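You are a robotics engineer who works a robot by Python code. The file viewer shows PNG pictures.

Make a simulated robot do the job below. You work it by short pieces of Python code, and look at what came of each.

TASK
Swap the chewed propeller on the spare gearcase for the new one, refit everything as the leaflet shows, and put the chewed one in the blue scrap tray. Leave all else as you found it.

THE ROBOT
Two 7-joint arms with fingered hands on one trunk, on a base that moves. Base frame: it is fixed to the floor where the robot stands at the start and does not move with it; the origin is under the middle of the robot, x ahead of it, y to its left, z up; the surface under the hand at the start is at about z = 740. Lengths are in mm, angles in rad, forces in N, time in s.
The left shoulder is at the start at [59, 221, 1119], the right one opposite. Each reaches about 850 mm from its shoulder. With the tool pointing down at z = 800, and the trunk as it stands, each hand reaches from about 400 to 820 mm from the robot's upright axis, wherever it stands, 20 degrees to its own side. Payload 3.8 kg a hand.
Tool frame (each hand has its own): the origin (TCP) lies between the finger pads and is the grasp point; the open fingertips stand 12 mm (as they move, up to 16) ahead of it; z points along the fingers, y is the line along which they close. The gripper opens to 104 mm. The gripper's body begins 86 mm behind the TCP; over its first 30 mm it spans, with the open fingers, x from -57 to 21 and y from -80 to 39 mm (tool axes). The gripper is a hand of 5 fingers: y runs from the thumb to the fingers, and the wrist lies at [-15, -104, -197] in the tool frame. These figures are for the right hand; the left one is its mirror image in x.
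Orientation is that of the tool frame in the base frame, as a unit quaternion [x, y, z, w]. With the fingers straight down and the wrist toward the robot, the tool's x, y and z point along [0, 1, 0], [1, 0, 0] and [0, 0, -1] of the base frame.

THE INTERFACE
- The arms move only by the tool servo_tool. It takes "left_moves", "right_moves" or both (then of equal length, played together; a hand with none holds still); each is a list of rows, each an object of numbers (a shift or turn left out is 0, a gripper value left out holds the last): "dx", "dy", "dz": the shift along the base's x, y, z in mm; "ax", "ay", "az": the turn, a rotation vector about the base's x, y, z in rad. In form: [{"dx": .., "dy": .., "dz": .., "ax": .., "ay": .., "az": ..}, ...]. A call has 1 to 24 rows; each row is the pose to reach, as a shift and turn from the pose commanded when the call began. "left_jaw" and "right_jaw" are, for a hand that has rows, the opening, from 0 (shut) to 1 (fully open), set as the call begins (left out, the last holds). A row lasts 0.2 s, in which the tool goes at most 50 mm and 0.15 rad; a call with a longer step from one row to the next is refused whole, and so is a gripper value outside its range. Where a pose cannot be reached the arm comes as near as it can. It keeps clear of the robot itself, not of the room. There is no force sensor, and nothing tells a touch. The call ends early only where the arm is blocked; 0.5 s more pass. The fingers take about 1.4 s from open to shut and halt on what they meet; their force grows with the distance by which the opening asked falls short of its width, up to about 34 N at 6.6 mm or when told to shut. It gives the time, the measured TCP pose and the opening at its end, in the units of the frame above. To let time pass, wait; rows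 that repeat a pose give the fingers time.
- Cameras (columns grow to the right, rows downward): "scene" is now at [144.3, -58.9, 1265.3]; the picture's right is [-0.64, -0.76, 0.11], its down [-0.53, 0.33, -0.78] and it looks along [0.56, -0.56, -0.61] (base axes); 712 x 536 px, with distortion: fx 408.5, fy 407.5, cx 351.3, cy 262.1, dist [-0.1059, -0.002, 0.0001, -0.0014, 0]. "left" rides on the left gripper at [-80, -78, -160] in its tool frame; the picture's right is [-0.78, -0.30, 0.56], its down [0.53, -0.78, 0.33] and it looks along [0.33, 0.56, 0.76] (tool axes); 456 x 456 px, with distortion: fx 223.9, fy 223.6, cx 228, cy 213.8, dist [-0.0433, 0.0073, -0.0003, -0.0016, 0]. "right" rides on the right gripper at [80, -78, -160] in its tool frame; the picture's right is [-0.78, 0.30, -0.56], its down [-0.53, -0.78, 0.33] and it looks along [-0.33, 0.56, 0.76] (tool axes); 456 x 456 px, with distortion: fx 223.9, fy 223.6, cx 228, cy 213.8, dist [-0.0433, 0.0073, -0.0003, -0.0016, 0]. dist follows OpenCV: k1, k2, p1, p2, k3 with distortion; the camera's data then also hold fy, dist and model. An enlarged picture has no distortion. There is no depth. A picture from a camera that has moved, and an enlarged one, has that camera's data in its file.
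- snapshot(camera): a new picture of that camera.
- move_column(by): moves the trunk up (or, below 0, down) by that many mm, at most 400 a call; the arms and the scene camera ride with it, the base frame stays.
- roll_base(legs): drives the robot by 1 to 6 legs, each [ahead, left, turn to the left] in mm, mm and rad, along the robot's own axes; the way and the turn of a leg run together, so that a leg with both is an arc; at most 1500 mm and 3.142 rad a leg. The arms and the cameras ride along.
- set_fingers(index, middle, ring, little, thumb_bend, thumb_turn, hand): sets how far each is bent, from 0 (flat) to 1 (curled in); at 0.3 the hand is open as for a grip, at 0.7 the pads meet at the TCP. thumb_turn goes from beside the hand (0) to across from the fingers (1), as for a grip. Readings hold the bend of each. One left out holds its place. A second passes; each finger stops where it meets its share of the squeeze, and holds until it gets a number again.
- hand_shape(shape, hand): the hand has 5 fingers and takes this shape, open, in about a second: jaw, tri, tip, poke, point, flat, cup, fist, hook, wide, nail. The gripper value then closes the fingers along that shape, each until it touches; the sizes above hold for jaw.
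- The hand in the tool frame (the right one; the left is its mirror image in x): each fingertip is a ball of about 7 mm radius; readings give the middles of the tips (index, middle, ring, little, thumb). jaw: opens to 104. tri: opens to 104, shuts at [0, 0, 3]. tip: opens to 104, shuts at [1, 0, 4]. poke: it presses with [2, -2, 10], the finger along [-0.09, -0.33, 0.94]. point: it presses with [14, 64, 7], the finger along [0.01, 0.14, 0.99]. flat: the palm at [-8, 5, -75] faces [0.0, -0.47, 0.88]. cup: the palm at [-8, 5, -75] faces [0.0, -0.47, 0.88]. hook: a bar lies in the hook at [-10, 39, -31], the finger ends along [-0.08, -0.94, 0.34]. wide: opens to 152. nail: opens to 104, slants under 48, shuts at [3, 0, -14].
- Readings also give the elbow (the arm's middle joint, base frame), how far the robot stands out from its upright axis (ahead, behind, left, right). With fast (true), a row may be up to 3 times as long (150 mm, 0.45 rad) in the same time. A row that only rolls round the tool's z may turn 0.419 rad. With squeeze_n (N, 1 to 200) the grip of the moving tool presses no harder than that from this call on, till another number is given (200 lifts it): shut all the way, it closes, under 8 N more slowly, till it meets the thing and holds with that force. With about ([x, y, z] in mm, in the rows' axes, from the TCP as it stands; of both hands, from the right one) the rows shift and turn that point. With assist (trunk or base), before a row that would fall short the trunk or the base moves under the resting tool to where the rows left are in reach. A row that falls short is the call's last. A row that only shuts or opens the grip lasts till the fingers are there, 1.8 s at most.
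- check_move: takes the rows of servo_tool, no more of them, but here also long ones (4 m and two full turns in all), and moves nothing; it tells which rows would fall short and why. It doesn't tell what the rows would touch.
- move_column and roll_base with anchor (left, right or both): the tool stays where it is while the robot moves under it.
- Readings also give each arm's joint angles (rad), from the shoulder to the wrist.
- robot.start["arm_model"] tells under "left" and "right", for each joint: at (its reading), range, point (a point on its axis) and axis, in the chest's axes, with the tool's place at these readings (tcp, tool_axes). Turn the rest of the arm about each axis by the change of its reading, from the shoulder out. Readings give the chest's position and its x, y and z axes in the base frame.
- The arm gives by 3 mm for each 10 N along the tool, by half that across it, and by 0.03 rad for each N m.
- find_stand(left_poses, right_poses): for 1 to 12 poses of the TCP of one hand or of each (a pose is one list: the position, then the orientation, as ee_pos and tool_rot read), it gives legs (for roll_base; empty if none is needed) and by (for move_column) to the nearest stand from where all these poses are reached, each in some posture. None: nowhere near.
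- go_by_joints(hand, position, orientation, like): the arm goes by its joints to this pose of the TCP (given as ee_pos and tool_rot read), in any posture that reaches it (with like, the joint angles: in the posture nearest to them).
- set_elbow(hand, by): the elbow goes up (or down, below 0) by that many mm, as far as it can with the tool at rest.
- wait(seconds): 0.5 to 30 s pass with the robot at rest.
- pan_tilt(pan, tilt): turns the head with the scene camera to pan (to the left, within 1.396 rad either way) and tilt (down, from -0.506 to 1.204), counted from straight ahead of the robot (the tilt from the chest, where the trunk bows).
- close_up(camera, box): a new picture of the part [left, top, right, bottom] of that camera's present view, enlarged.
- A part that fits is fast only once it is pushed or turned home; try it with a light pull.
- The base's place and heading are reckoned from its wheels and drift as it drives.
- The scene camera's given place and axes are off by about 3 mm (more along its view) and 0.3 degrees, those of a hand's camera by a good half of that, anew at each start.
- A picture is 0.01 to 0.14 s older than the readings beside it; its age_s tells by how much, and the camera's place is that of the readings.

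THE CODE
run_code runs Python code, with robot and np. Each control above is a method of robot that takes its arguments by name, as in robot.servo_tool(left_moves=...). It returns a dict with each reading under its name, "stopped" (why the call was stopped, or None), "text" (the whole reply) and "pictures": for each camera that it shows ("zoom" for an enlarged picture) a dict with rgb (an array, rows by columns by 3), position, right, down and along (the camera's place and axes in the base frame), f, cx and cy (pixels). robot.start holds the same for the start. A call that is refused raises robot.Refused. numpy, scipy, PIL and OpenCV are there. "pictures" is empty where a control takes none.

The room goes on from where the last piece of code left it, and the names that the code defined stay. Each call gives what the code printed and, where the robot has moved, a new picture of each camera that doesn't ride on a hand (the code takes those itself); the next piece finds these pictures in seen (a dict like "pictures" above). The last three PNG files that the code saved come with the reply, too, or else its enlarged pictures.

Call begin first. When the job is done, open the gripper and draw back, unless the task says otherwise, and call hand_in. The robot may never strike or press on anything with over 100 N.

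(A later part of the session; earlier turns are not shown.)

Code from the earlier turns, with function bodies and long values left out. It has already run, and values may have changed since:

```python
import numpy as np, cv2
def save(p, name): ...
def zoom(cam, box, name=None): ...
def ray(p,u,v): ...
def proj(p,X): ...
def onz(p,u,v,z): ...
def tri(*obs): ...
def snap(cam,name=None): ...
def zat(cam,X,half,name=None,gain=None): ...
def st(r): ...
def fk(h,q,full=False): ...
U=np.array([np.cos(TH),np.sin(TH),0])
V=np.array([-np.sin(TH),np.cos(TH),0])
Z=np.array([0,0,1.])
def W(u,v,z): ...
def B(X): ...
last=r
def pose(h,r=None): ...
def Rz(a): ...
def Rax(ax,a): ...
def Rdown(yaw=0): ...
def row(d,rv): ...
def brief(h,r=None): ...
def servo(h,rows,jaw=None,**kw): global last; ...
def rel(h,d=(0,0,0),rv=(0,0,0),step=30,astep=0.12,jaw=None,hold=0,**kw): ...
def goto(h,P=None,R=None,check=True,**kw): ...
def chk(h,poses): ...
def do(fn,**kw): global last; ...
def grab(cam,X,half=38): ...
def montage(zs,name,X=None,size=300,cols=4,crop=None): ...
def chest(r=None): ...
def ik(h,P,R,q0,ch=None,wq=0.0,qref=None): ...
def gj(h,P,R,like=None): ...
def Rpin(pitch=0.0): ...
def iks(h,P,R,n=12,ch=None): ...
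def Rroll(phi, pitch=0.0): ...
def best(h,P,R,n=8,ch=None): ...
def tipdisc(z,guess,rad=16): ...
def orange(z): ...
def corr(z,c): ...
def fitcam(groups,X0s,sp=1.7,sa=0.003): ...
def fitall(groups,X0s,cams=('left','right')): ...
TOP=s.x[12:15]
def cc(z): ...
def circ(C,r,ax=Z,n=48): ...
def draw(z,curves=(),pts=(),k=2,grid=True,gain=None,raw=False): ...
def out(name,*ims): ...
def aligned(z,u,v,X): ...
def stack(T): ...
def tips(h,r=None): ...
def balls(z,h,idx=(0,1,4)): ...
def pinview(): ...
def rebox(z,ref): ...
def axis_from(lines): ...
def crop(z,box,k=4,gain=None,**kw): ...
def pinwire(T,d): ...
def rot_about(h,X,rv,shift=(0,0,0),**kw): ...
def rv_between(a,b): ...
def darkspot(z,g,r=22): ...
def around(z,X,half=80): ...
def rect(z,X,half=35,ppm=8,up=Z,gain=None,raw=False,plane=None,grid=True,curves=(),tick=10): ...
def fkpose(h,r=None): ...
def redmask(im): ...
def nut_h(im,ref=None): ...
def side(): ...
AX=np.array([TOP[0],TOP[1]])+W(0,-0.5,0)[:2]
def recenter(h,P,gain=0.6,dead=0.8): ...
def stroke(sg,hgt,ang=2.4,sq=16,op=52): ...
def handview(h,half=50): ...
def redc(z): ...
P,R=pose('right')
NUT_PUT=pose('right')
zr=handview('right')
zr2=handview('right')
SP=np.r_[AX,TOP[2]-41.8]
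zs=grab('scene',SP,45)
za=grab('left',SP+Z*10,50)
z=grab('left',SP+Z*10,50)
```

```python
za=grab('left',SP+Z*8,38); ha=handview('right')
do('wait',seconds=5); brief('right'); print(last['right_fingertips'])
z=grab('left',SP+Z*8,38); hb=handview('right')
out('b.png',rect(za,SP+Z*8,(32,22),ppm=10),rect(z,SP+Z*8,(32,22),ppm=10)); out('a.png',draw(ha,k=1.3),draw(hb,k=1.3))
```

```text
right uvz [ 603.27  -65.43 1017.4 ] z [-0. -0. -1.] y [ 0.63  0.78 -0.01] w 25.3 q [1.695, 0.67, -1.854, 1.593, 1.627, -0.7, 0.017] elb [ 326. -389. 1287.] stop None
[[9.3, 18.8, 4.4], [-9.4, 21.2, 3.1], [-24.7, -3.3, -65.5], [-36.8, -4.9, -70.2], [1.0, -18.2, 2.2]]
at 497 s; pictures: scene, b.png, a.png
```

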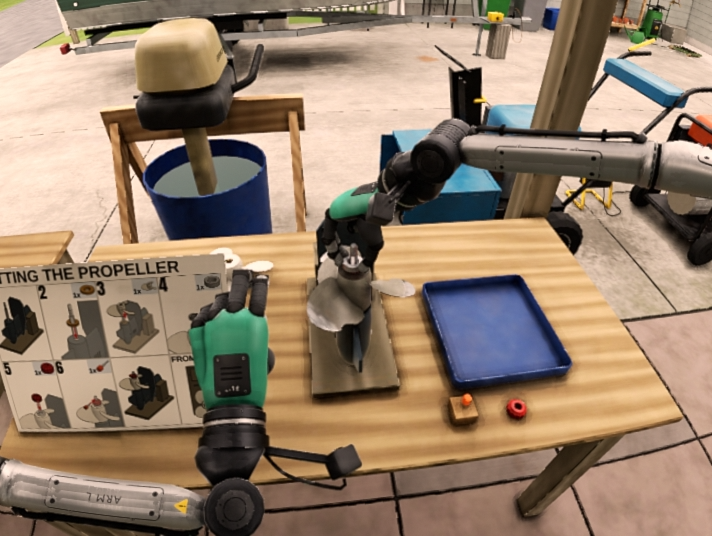

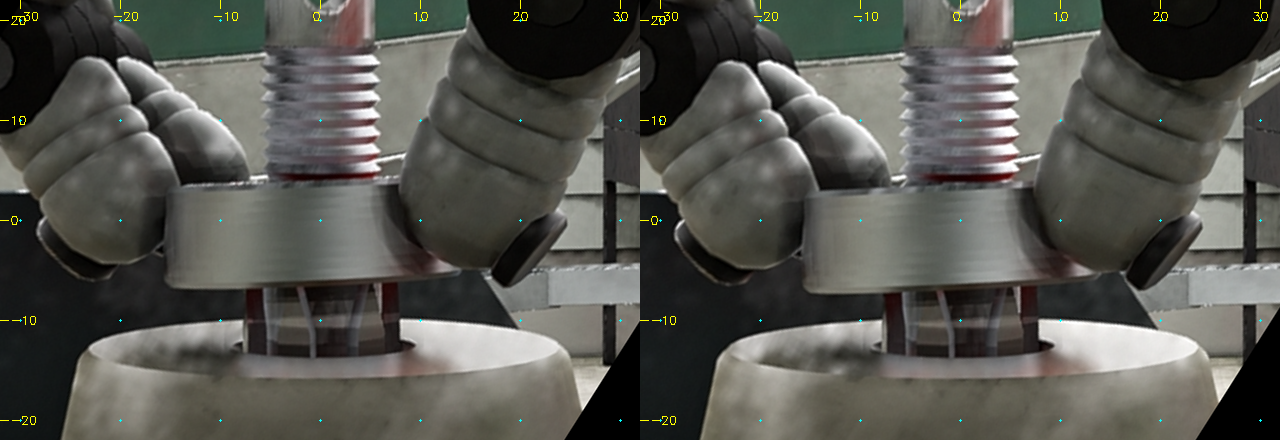

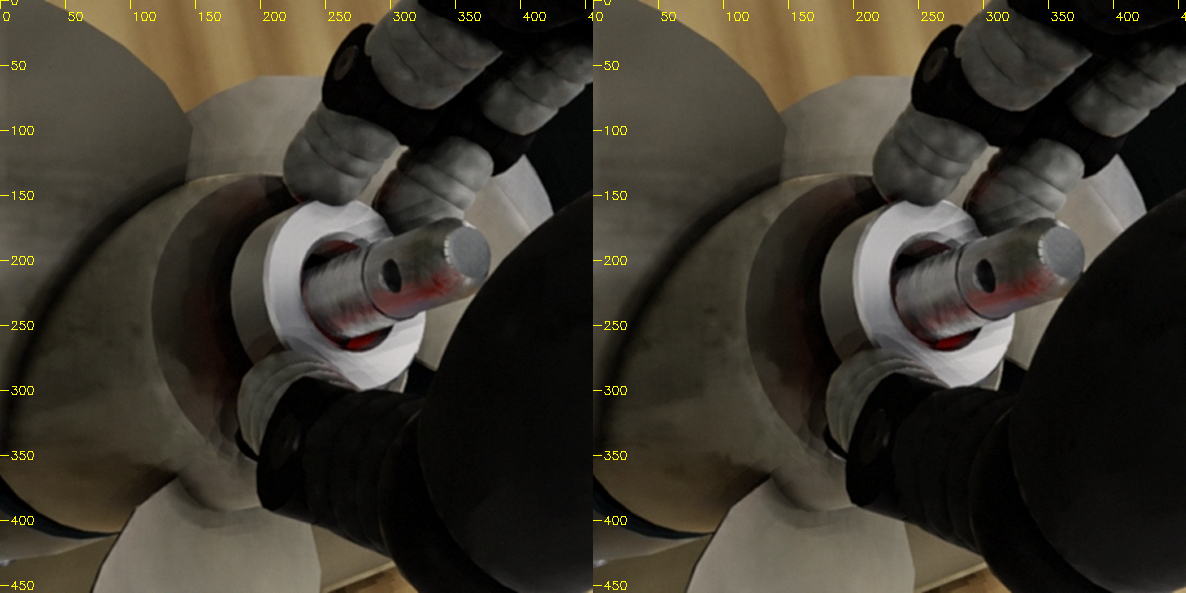

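```python
rel('right',-Z*6,step=2)
servo('right',[row((0,0,0),(0,0,0))],jaw=36/104); brief('right')
za=grab('left',SP+Z*8,38)
rel('right',-Z*1.5); brief('right')
z=grab('left',SP+Z*8,38)
out('b.png',rect(za,SP+Z*8,(35,22),ppm=10),rect(z,SP+Z*8,(35,22),ppm=10))
```

```text
right uvz [ 602.1   -66.01 1010.9 ] z [-0. -0. -1.] y [ 0.63  0.78 -0.  ] w 36.7 q [1.679, 0.665, -1.864, 1.585, 1.62, -0.682, 0.017] elb [ 330. -390. 1286.] stop None
right uvz [ 602.44  -65.23 1009.3 ] z [-0. -0. -1.] y [ 0.63  0.78 -0.  ] w 36.6 q [1.677, 0.665, -1.864, 1.583, 1.618, -0.679, 0.016] elb [ 330. -390. 1286.] stop None
at 500 s; pictures: scene, b.png
```

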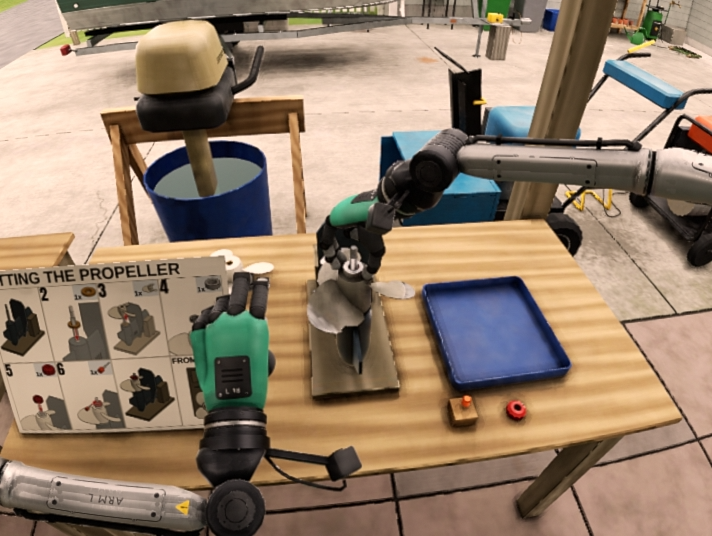

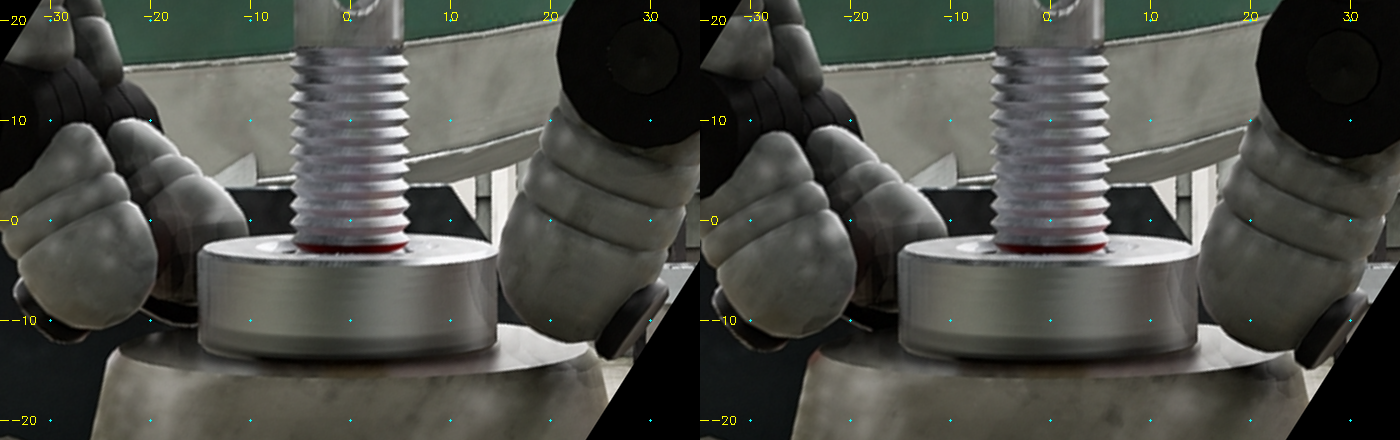

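```python
rel('right',-Z*0.9)
servo('right',[row((0,0,0),(0,0,0))],jaw=0,squeeze_n=10); do('wait',seconds=1); brief('right'); print(last['right_fingertips'])
z0=grab('left',SP+Z*8,38); SP_PICK=pose('right')
rel('right',Z*8,step=2); brief('right')
za=grab('left',SP+Z*8,38); ha=handview('right')
do('wait',seconds=5); brief('right'); print(last['right_fingertips'])
z=grab('left',SP+Z*8,38); hb=handview('right')
out('c.png',rect(z0,SP+Z*8,(32,22),ppm=10));out('b.png',rect(za,SP+Z*8,(32,22),ppm=10),rect(z,SP+Z*8,(32,22),ppm=10)); out('a.png',draw(ha,k=1.3),draw(hb,k=1.3))
```

```text
right uvz [ 602.68  -65.56 1009.5 ] z [ 0. -0. -1.] y [0.63 0.78 0.  ] w 24.9 q [1.677, 0.667, -1.862, 1.583, 1.614, -0.677, 0.016] elb [ 331. -391. 1283.] stop None
[[8.7, 17.8, 3.3], [-8.6, 17.7, 3.7], [-25.0, -5.3, -65.4], [-36.8, -5.1, -69.5], [0.8, -19.7, 1.4]]
right uvz [ 602.11  -67.08 1015.2 ] z [-0. -0. -1.] y [ 0.63  0.78 -0.  ] w 24.6 q [1.684, 0.668, -1.855, 1.587, 1.623, -0.693, 0.016] elb [ 329. -390. 1289.] stop None
right uvz [ 602.29  -67.01 1015.3 ] z [-0. -0. -1.] y [ 0.63  0.78 -0.  ] w 24.3 q [1.684, 0.668, -1.855, 1.587, 1.623, -0.693, 0.016] elb [ 329. -390. 1289.] stop None
[[8.2, 17.1, 5.0], [-9.2, 18.3, 3.8], [-24.6, -3.8, -65.1], [-36.8, -5.1, -69.5], [1.2, -19.7, 3.2]]
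at 510 s; pictures: scene, c.png, b.png, a.png
```

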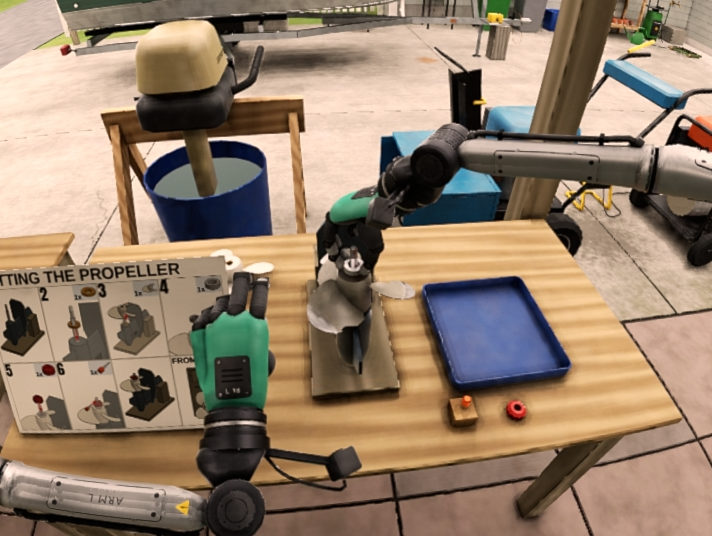

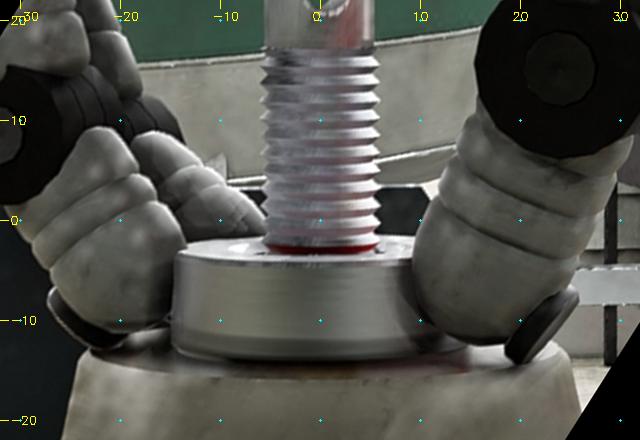

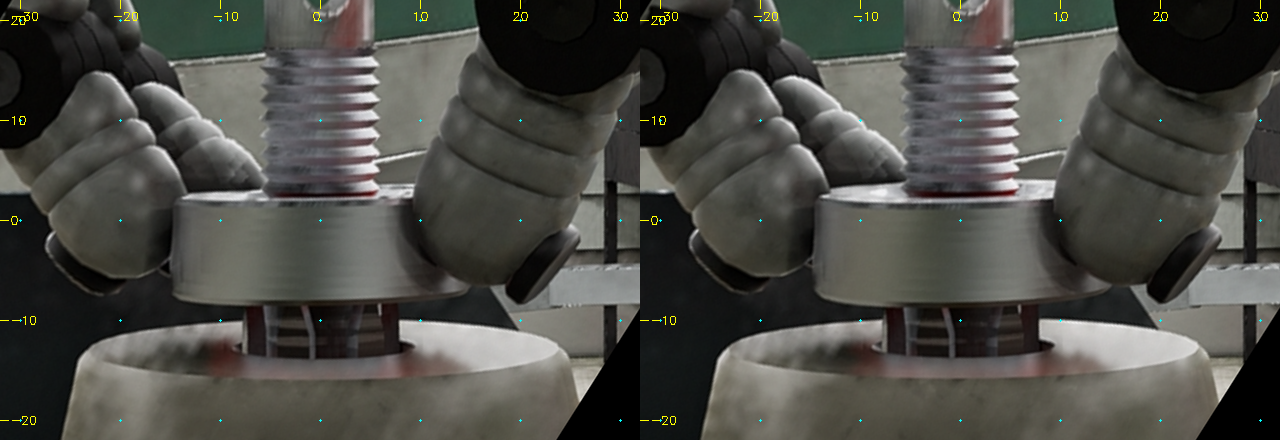

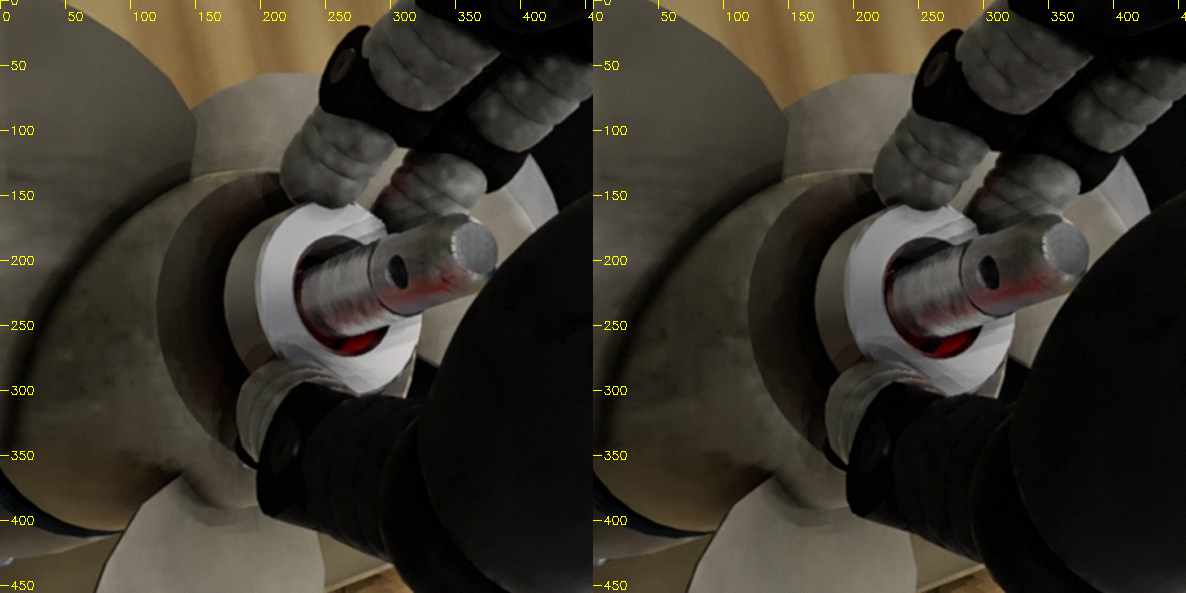

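```python
do('wait',seconds=15); brief('right'); print(last['right_fingertips'])
z2=grab('left',SP+Z*8,38); hc=handview('right')
out('b.png',rect(z,SP+Z*8,(32,22),ppm=10),rect(z2,SP+Z*8,(32,22),ppm=10)); out('a.png',draw(hb,k=1.3),draw(hc,k=1.3))
```

```text
right uvz [ 602.33  -67.1  1015.3 ] z [-0. -0. -1.] y [ 0.63  0.78 -0.  ] w 25.0 q [1.684, 0.668, -1.855, 1.587, 1.623, -0.693, 0.016] elb [ 329. -390. 1289.] stop None
[[8.6, 17.6, 2.9], [-8.3, 19.3, 4.1], [-24.6, -3.8, -65.1], [-36.8, -5.1, -69.5], [1.2, -19.7, 3.2]]
at 525 s; pictures: scene, b.png, a.png
```

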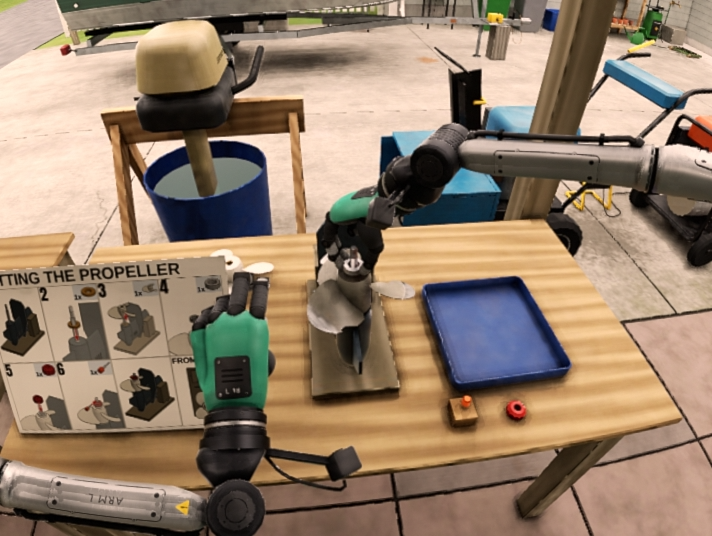

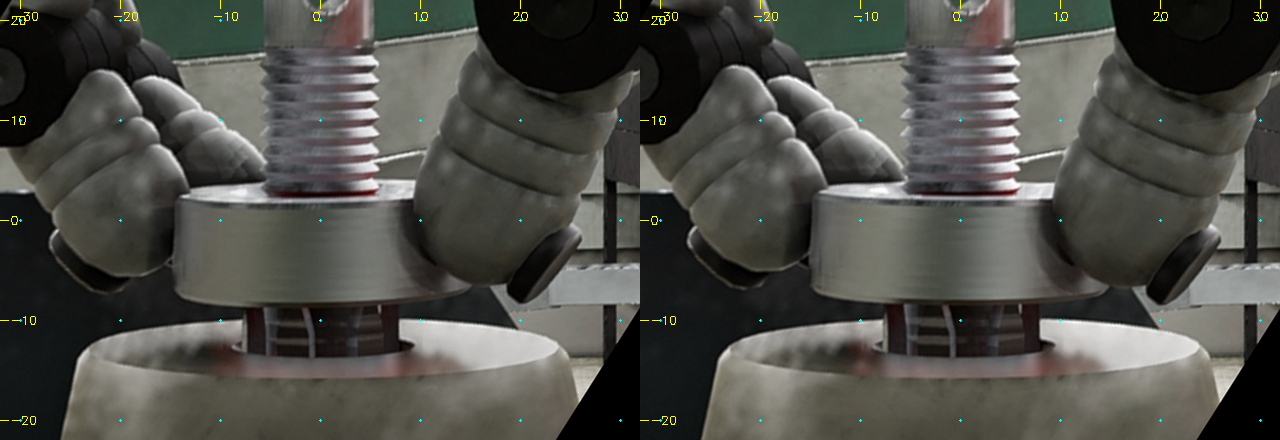

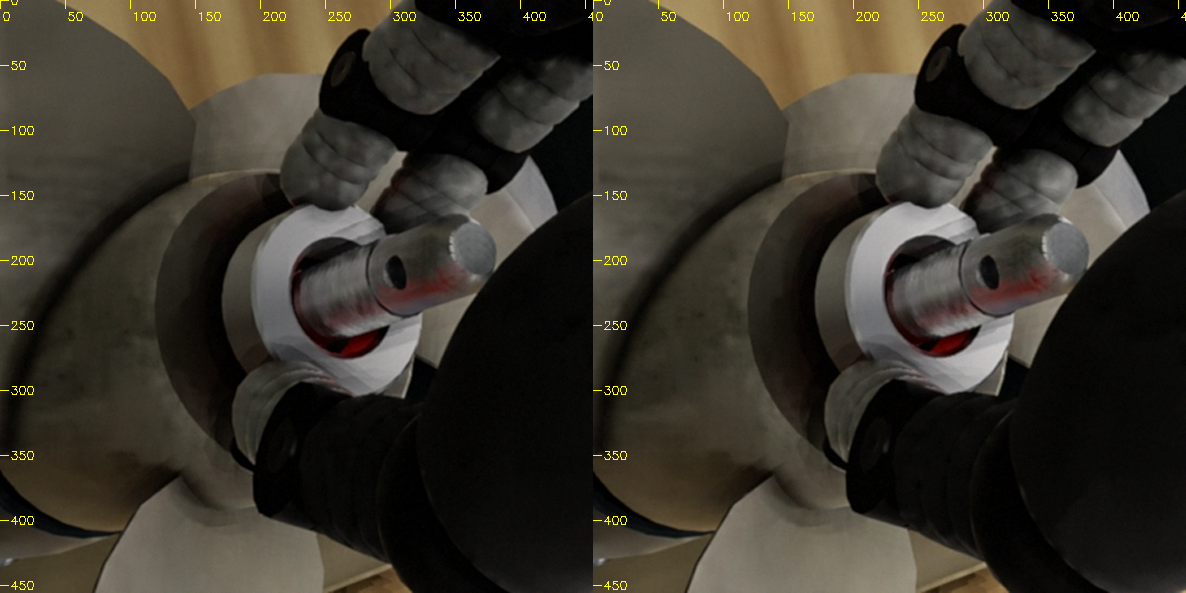

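```python
rel('right',Z*48,step=6); rel('right',Z*15,step=15)
goto('right',W(540,-300,1070),None,step=35)
goto('right',W(475.6,-347,850),NUT_PUT[1],step=35); brief('right')
goto('right',W(475.6,-347,779),None,step=18); do('wait',seconds=0.5); brief('right')
P,R=pose('right'); zs=grab('scene',P-Z*15,45); zr=handview('right')
SPc=P+R@np.array([0,-0.8,0])
out('a.png',draw(zs,k=1),draw(zr,k=1.2))
```

```text
right uvz [ 474.21 -348.55  849.2 ] z [ 0. -0. -1.] y [0.62 0.79 0.  ] w 23.6 q [1.297, 1.354, -1.904, 1.674, 2.131, -0.476, -1.087] elb [ 167. -510. 1243.] stop None
right uvz [ 477.92 -345.98  779.3 ] z [ 0. -0. -1.] y [0.62 0.79 0.  ] w 24.1 q [1.138, 1.204, -1.894, 1.484, 2.388, -0.384, -1.365] elb [ 198. -496. 1207.] stop None
at 533 s; pictures: scene, a.png
```

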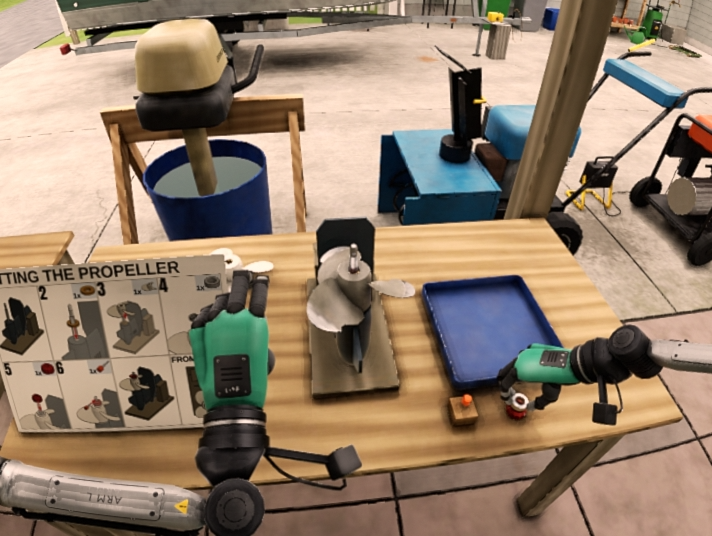

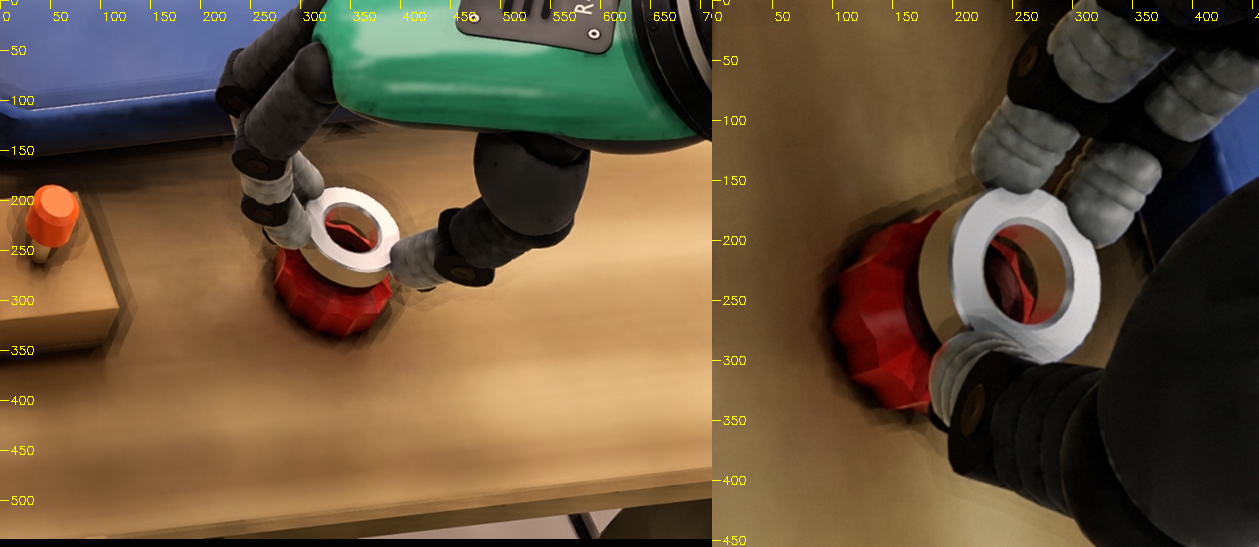

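```python
Xs=onz(cc(zr),264,229,P[2]-2.6); print('spacer top',B(Xs))
zs2=aligned(zs,353,228,Xs)
Nn=np.r_[Xs[:2],738]
cs=[circ(Xs,15),circ(Xs-Z*10,15),circ(Nn+Z*1.3,17.5),circ(Nn+Z*13.3,17.5),circ(Nn+Z*18.7,12)]
out('a.png',crop(zs2,(250,160,430,350),k=3.5,curves=cs,raw=True),crop(cc(zr),(80,130,340,370),k=2.8,curves=cs,raw=True,gain=2.3))
```

```text
spacer top [ 476.37 -346.35  776.7 ]
at 533 s; pictures: a.png
```

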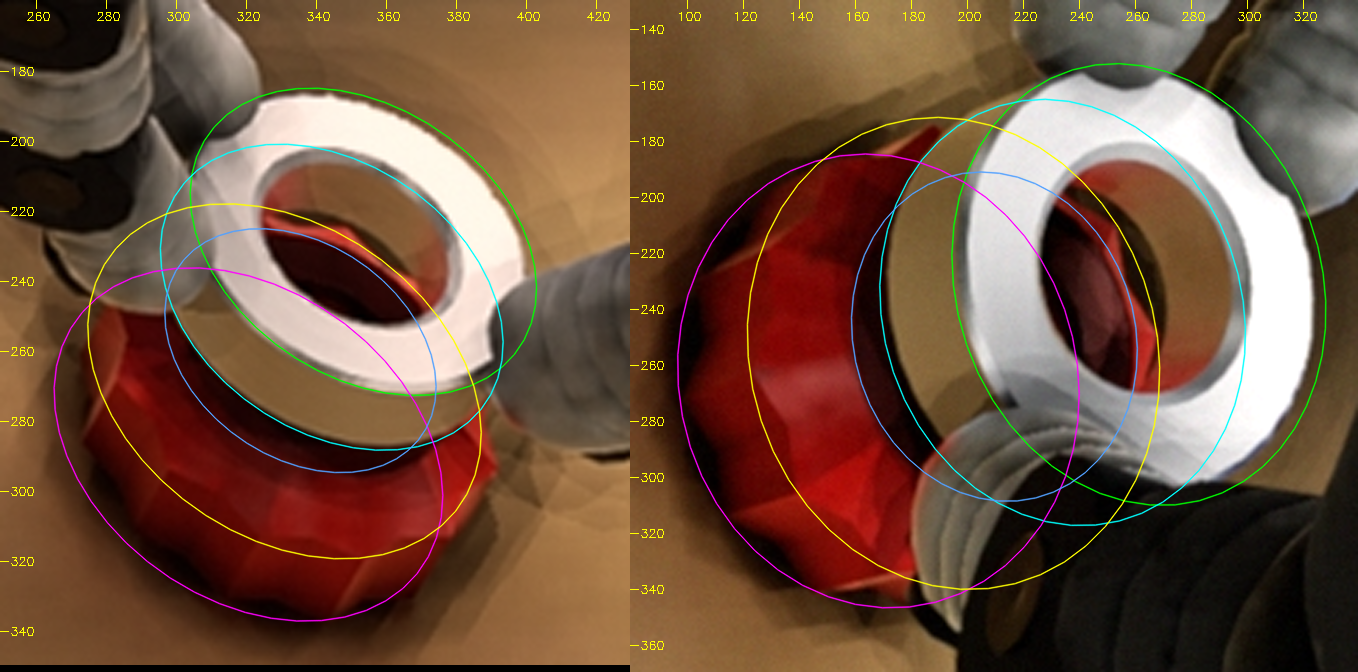

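```python
rel('right',W(-0.8,-1.6,-6.5),step=2.5)
for i in range(4):
    print(B(pose('right')[0]),B(fkpose('right')[0]))
    if i<3: rel('right',-Z*1.4)
P,R=pose('right'); zs=grab('scene',P-Z*15,45); zr=handview('right')
out('a.png',crop(zs,(240,160,460,350),k=3),crop(zr,(80,130,340,370),k=2.6,gain=2.3))
```

```text
[ 476.14 -346.91  772.6 ] [ 476.72 -347.44  773.74]
[ 475.94 -347.75  770.6 ] [ 475.2  -347.32  770.77]
[ 476.07 -347.8   770.6 ] [ 475.3  -347.25  770.75]
[ 476.47 -347.21  769.4 ] [ 477.83 -347.85  770.1 ]
at 536 s; pictures: scene, a.png
```

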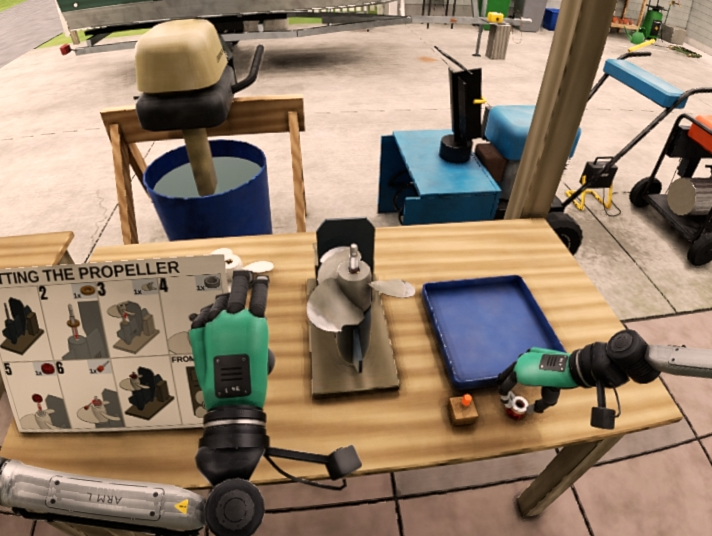

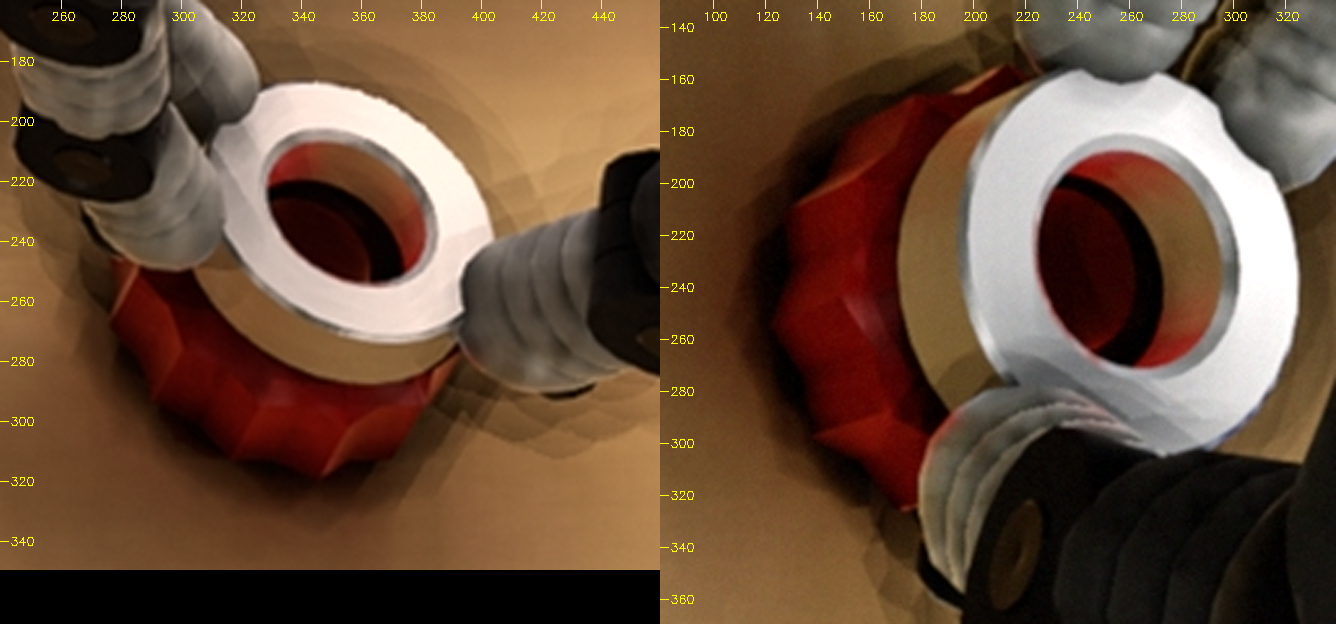

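```python
rel('right',Z*0.6); SP_PUT=pose('right')
servo('right',[row((0,0,0),(0,0,0))],jaw=46/104)
zr=handview('right')
rel('right',Z*40,step=10); zr2=handview('right'); rel('right',Z*60,step=30)
goto('right',W(520,-330,1060),Rdown(0.9)); 
out('a.png',draw(zr,k=1),draw(zr2,k=1))
HUB=np.r_[AX,960]
z=grab('left',HUB,100); zr=grab('right',HUB,80)
out('b.png',rect(z,HUB,(120,90),ppm=4.5)); out('c.png',rect(zr,HUB,(120,90),ppm=4.5))
```

```text
at 542 s; pictures: scene, a.png, b.png, c.png
```

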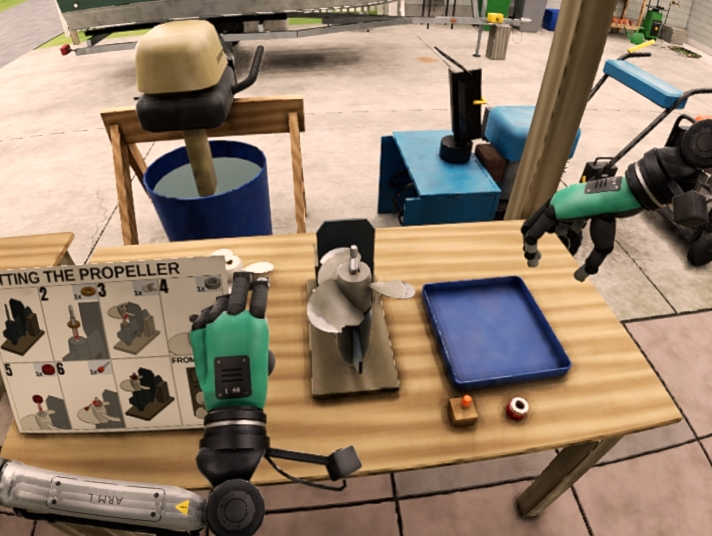

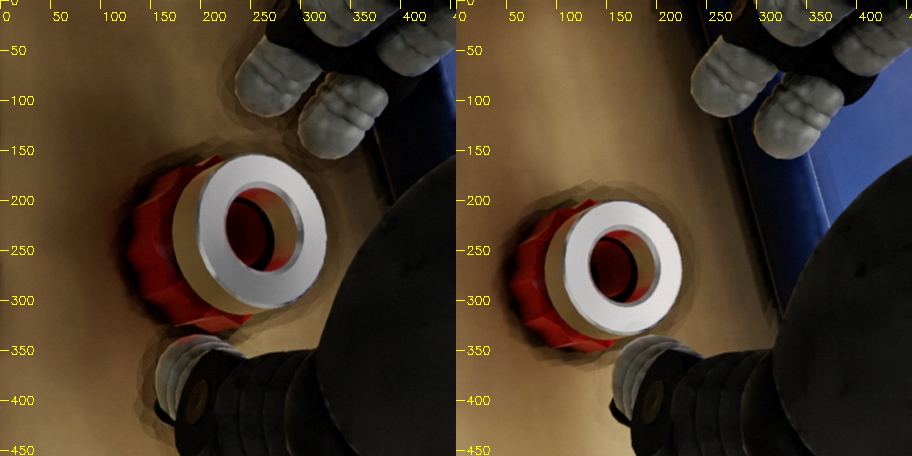

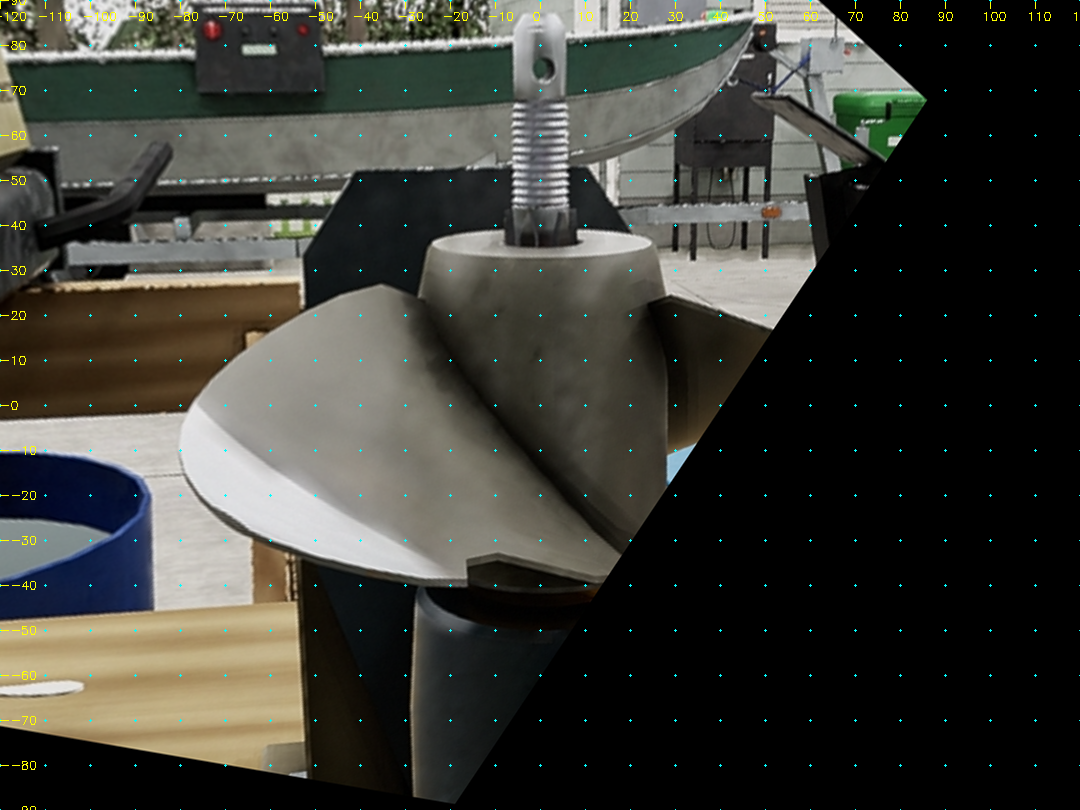

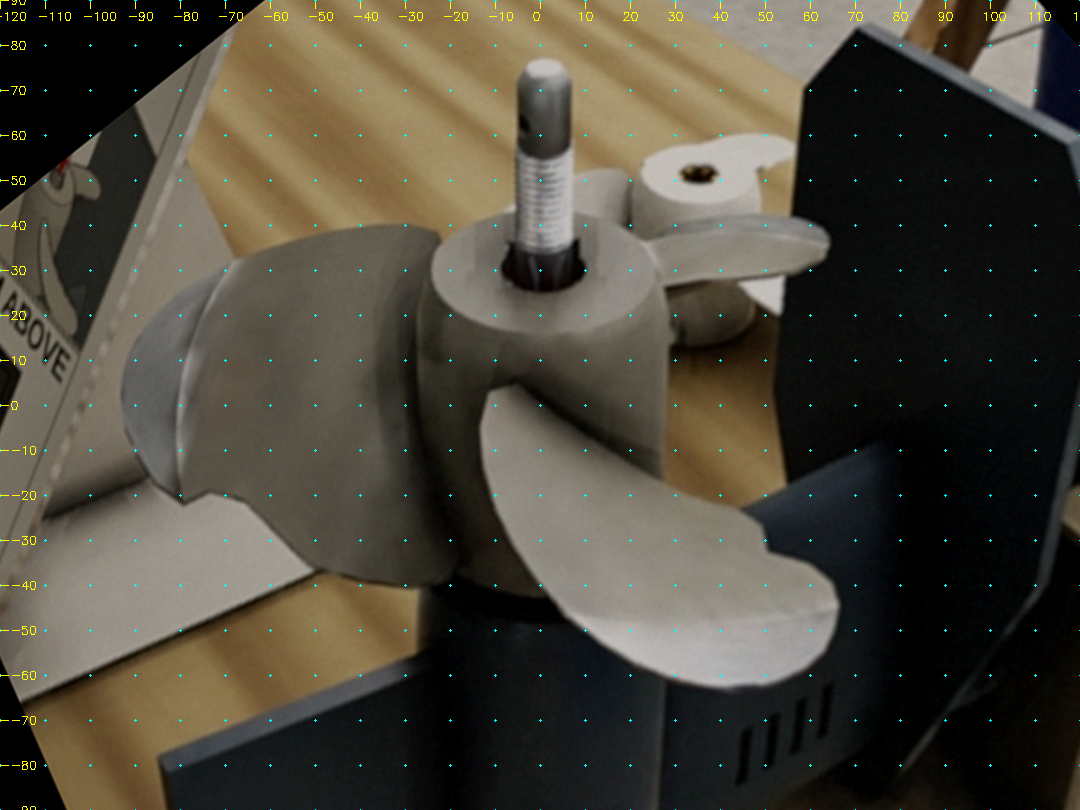

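```python
CAMT={'right':np.array([80,-78,-160.]),'left':np.array([-80,-78,-160.])}
def camover(h,X,height,R):
    return np.array(X)+Z*height-R@CAMT[h]
HT=np.r_[AX,996.6]
R=Rdown(0.8); Pq=camover('right',HT,215,R); print(B(Pq))
goto('right',W(600,-200,1110),R); goto('right',Pq+Z*40,R); goto('right',Pq,R); do('wait',seconds=0.5); brief('right')
zo=grab('right',HT,130); zo2=grab('right',HT,38)
out('a.png',rect(zo,HT-Z*15,(110,110),ppm=4,plane=(-V,U))); out('b.png',rect(zo2,HT,(30,30),ppm=14,plane=(-V,U),gain=2.6))
```

```text
[ 715.38  -66.56 1051.6 ]
right uvz [ 715.2   -67.45 1052.1 ] z [ 0. -0. -1.] y [0.7  0.72 0.  ] w 46.4 q [1.637, 0.374, -1.737, 0.969, 1.859, -0.833, -0.29] elb [ 365. -311. 1280.] stop None
at 548 s; pictures: scene, a.png, b.png
```

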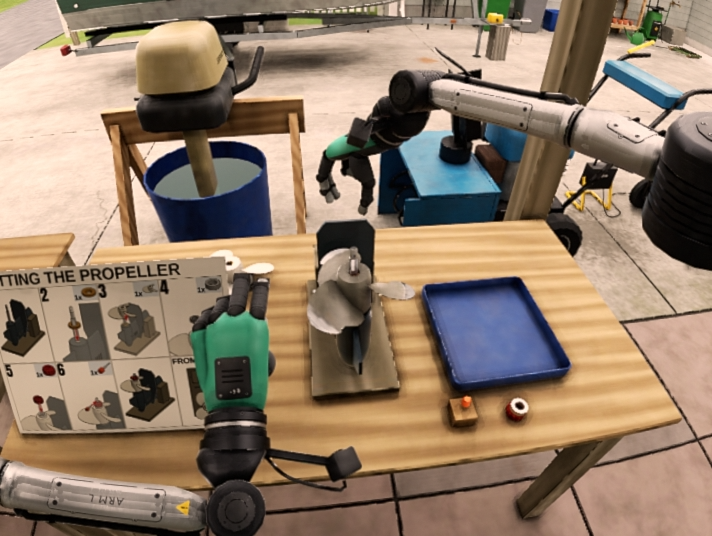

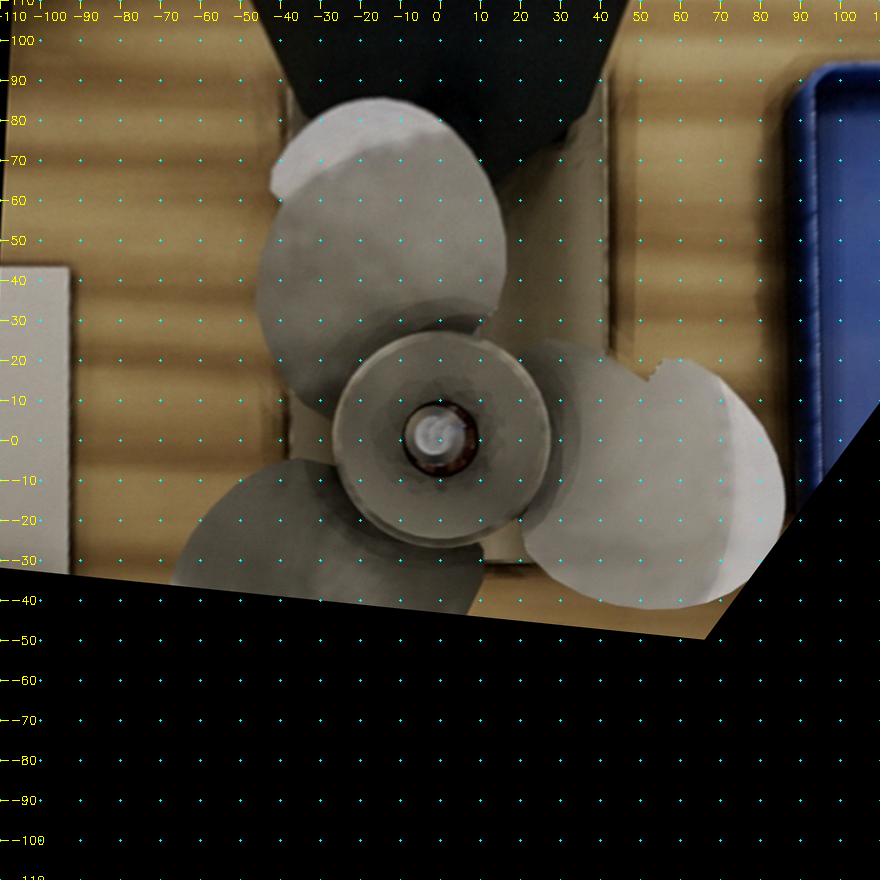

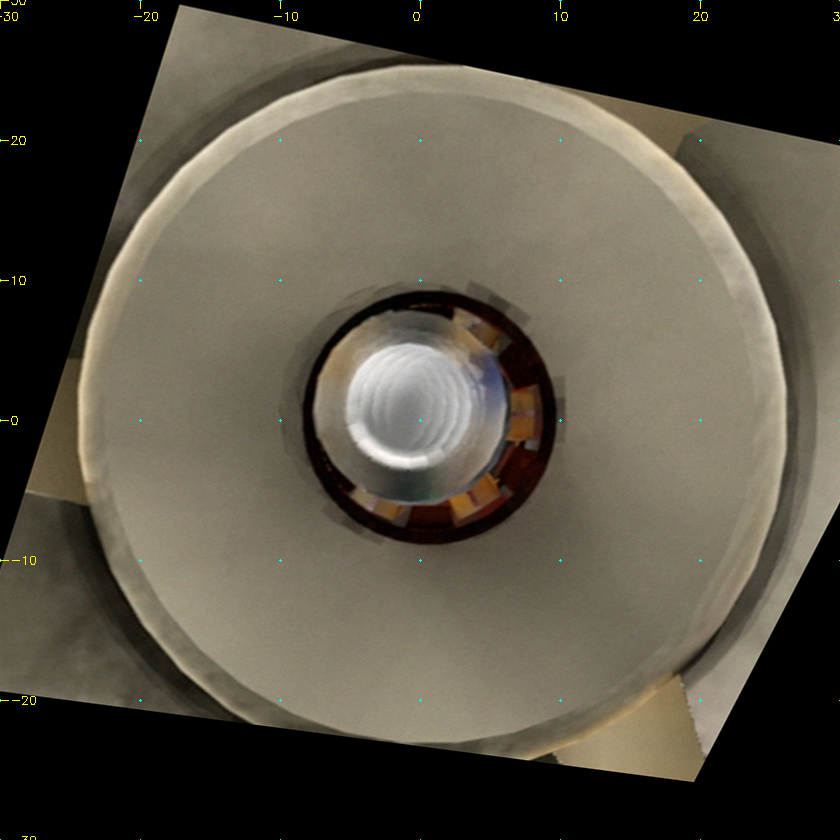

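```python
ZO=zo; ZO2=zo2
goto('left',W(470,55,975),None); brief('left')
goto('right',np.r_[AX,1085],Rdown(1.2),jaw=68/104); brief('right')
goto('right',np.r_[AX,1010],None,step=15); brief('right')
goto('right',np.r_[AX,987],None,step=6); do('wait',seconds=0.5); brief('right')
z=grab('left',HUB,70); zs=grab('scene',HUB+Z*20,45); zr=handview('right',70)
out('a.png',rect(z,HUB,(70,60),ppm=5),rect(zs,HUB+Z*20,(70,60),ppm=5)); out('b.png',rect(zr,HT-Z*13,(60,60),ppm=6,plane=(-V,U)))
```

```text
left uvz [467.2   54.38 973.2 ] z [ 0.94  0.   -0.34] y [0.34 0.   0.94] w 33.3 q [0.824, 0.642, -1.923, 1.957, -1.222, -1.747, 1.929] elb [ 253.  364. 1095.] stop None
right uvz [ 603.78  -68.03 1082.1 ] z [-0. -0. -1.] y [ 0.37  0.93 -0.  ] w 67.6 q [1.662, 0.654, -1.651, 1.456, 1.911, -0.948, -0.49] elb [ 331. -387. 1293.] stop None
right uvz [ 602.89  -66.88 1010.8 ] z [-0. -0. -1.] y [ 0.37  0.93 -0.  ] w 67.6 q [1.546, 0.639, -1.698, 1.433, 1.868, -0.827, -0.538] elb [ 336. -381. 1260.] stop None
right uvz [604.71 -67.12 987.1 ] z [-0. -0. -1.] y [ 0.37  0.93 -0.  ] w 67.8 q [1.503, 0.623, -1.698, 1.407, 1.852, -0.803, -0.559] elb [ 335. -378. 1254.] stop None
at 554 s; pictures: scene, a.png, b.png
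```

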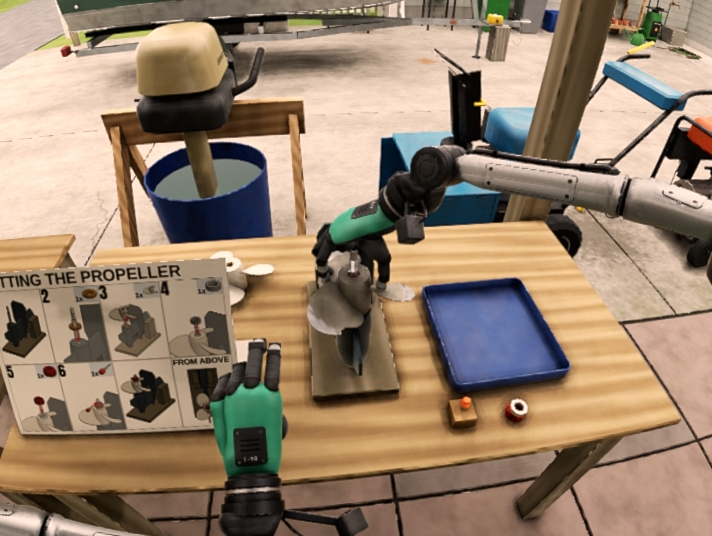

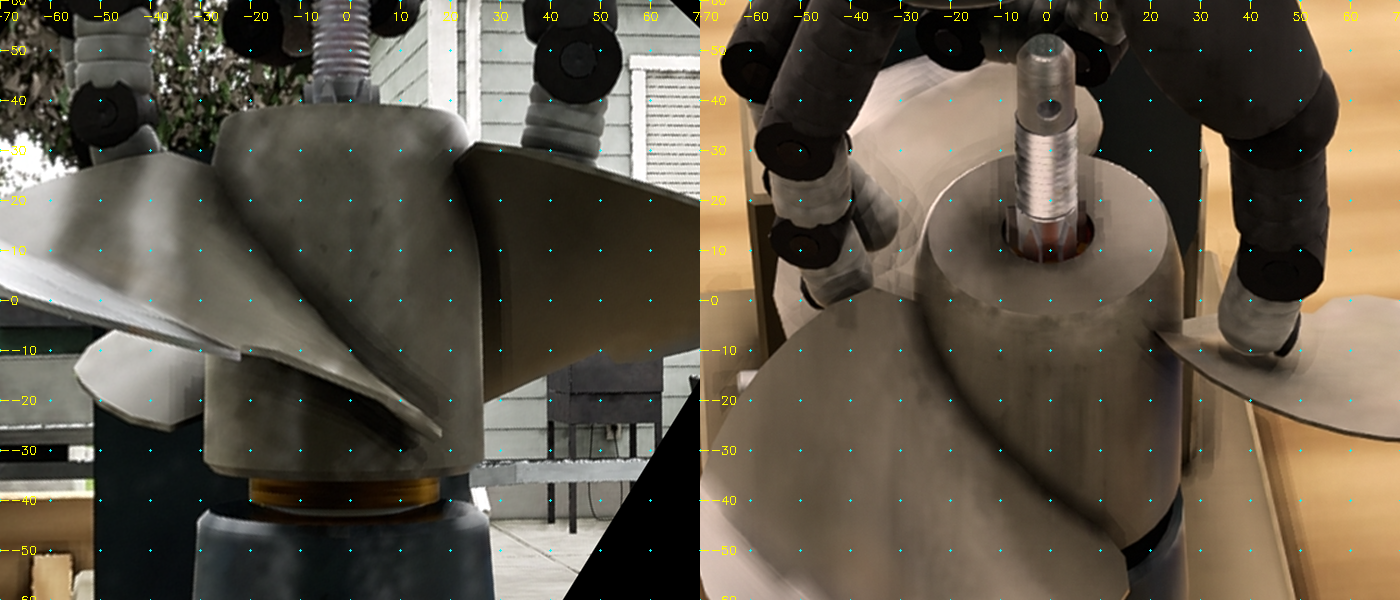

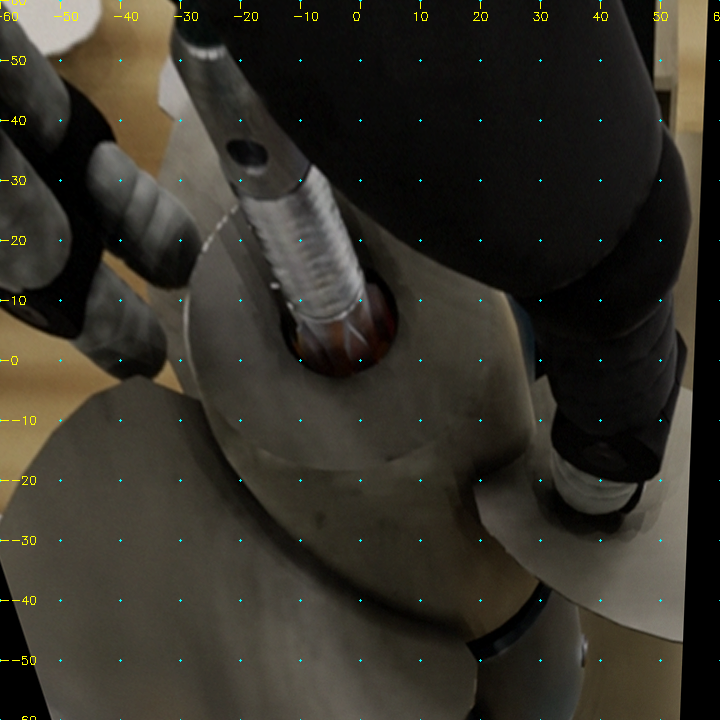

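```python
rel('right',-Z*2.8,Z*0.03)
servo('right',[row((0,0,0),(0,0,0))],jaw=0,squeeze_n=28); do('wait',seconds=0.5); brief('right'); print(last['right_fingertips'])
OLD_PICK=pose('right'); OLD_HV=handview('right',70)
za=grab('left',HUB,70)
rel('right',Z*12,step=2); brief('right'); print(last['right_fingertips'])
z=grab('left',HUB,70); zr=handview('right',70)
out('a.png',rect(za,HUB,(70,60),ppm=5),rect(z,HUB,(70,60),ppm=5)); out('b.png',draw(OLD_HV,k=1.3),draw(zr,k=1.3))
```

```text
right uvz [603.37 -67.01 985.  ] z [-0. -0. -1.] y [ 0.33  0.94 -0.01] w 54.9 q [1.491, 0.614, -1.684, 1.384, 1.874, -0.824, -0.616] elb [ 337. -375. 1247.] stop None
[[7.6, 33.7, 3.9], [-9.5, 34.5, 3.7], [-25.1, -6.6, -55.2], [-36.2, -8.8, -62.0], [-1.7, -37.5, 2.9]]
right uvz [605.82 -66.67 993.7 ] z [-0. -0. -1.] y [ 0.33  0.94 -0.  ] w 41.0 q [1.499, 0.618, -1.674, 1.393, 1.873, -0.838, -0.607] elb [ 335. -377. 1249.] stop None
[[9.3, 29.5, 3.8], [-10.1, 29.2, 3.6], [-25.0, -4.5, -66.5], [-36.9, -5.9, -70.0], [-4.6, -31.0, 3.1]]
at 558 s; pictures: scene, a.png, b.png
```

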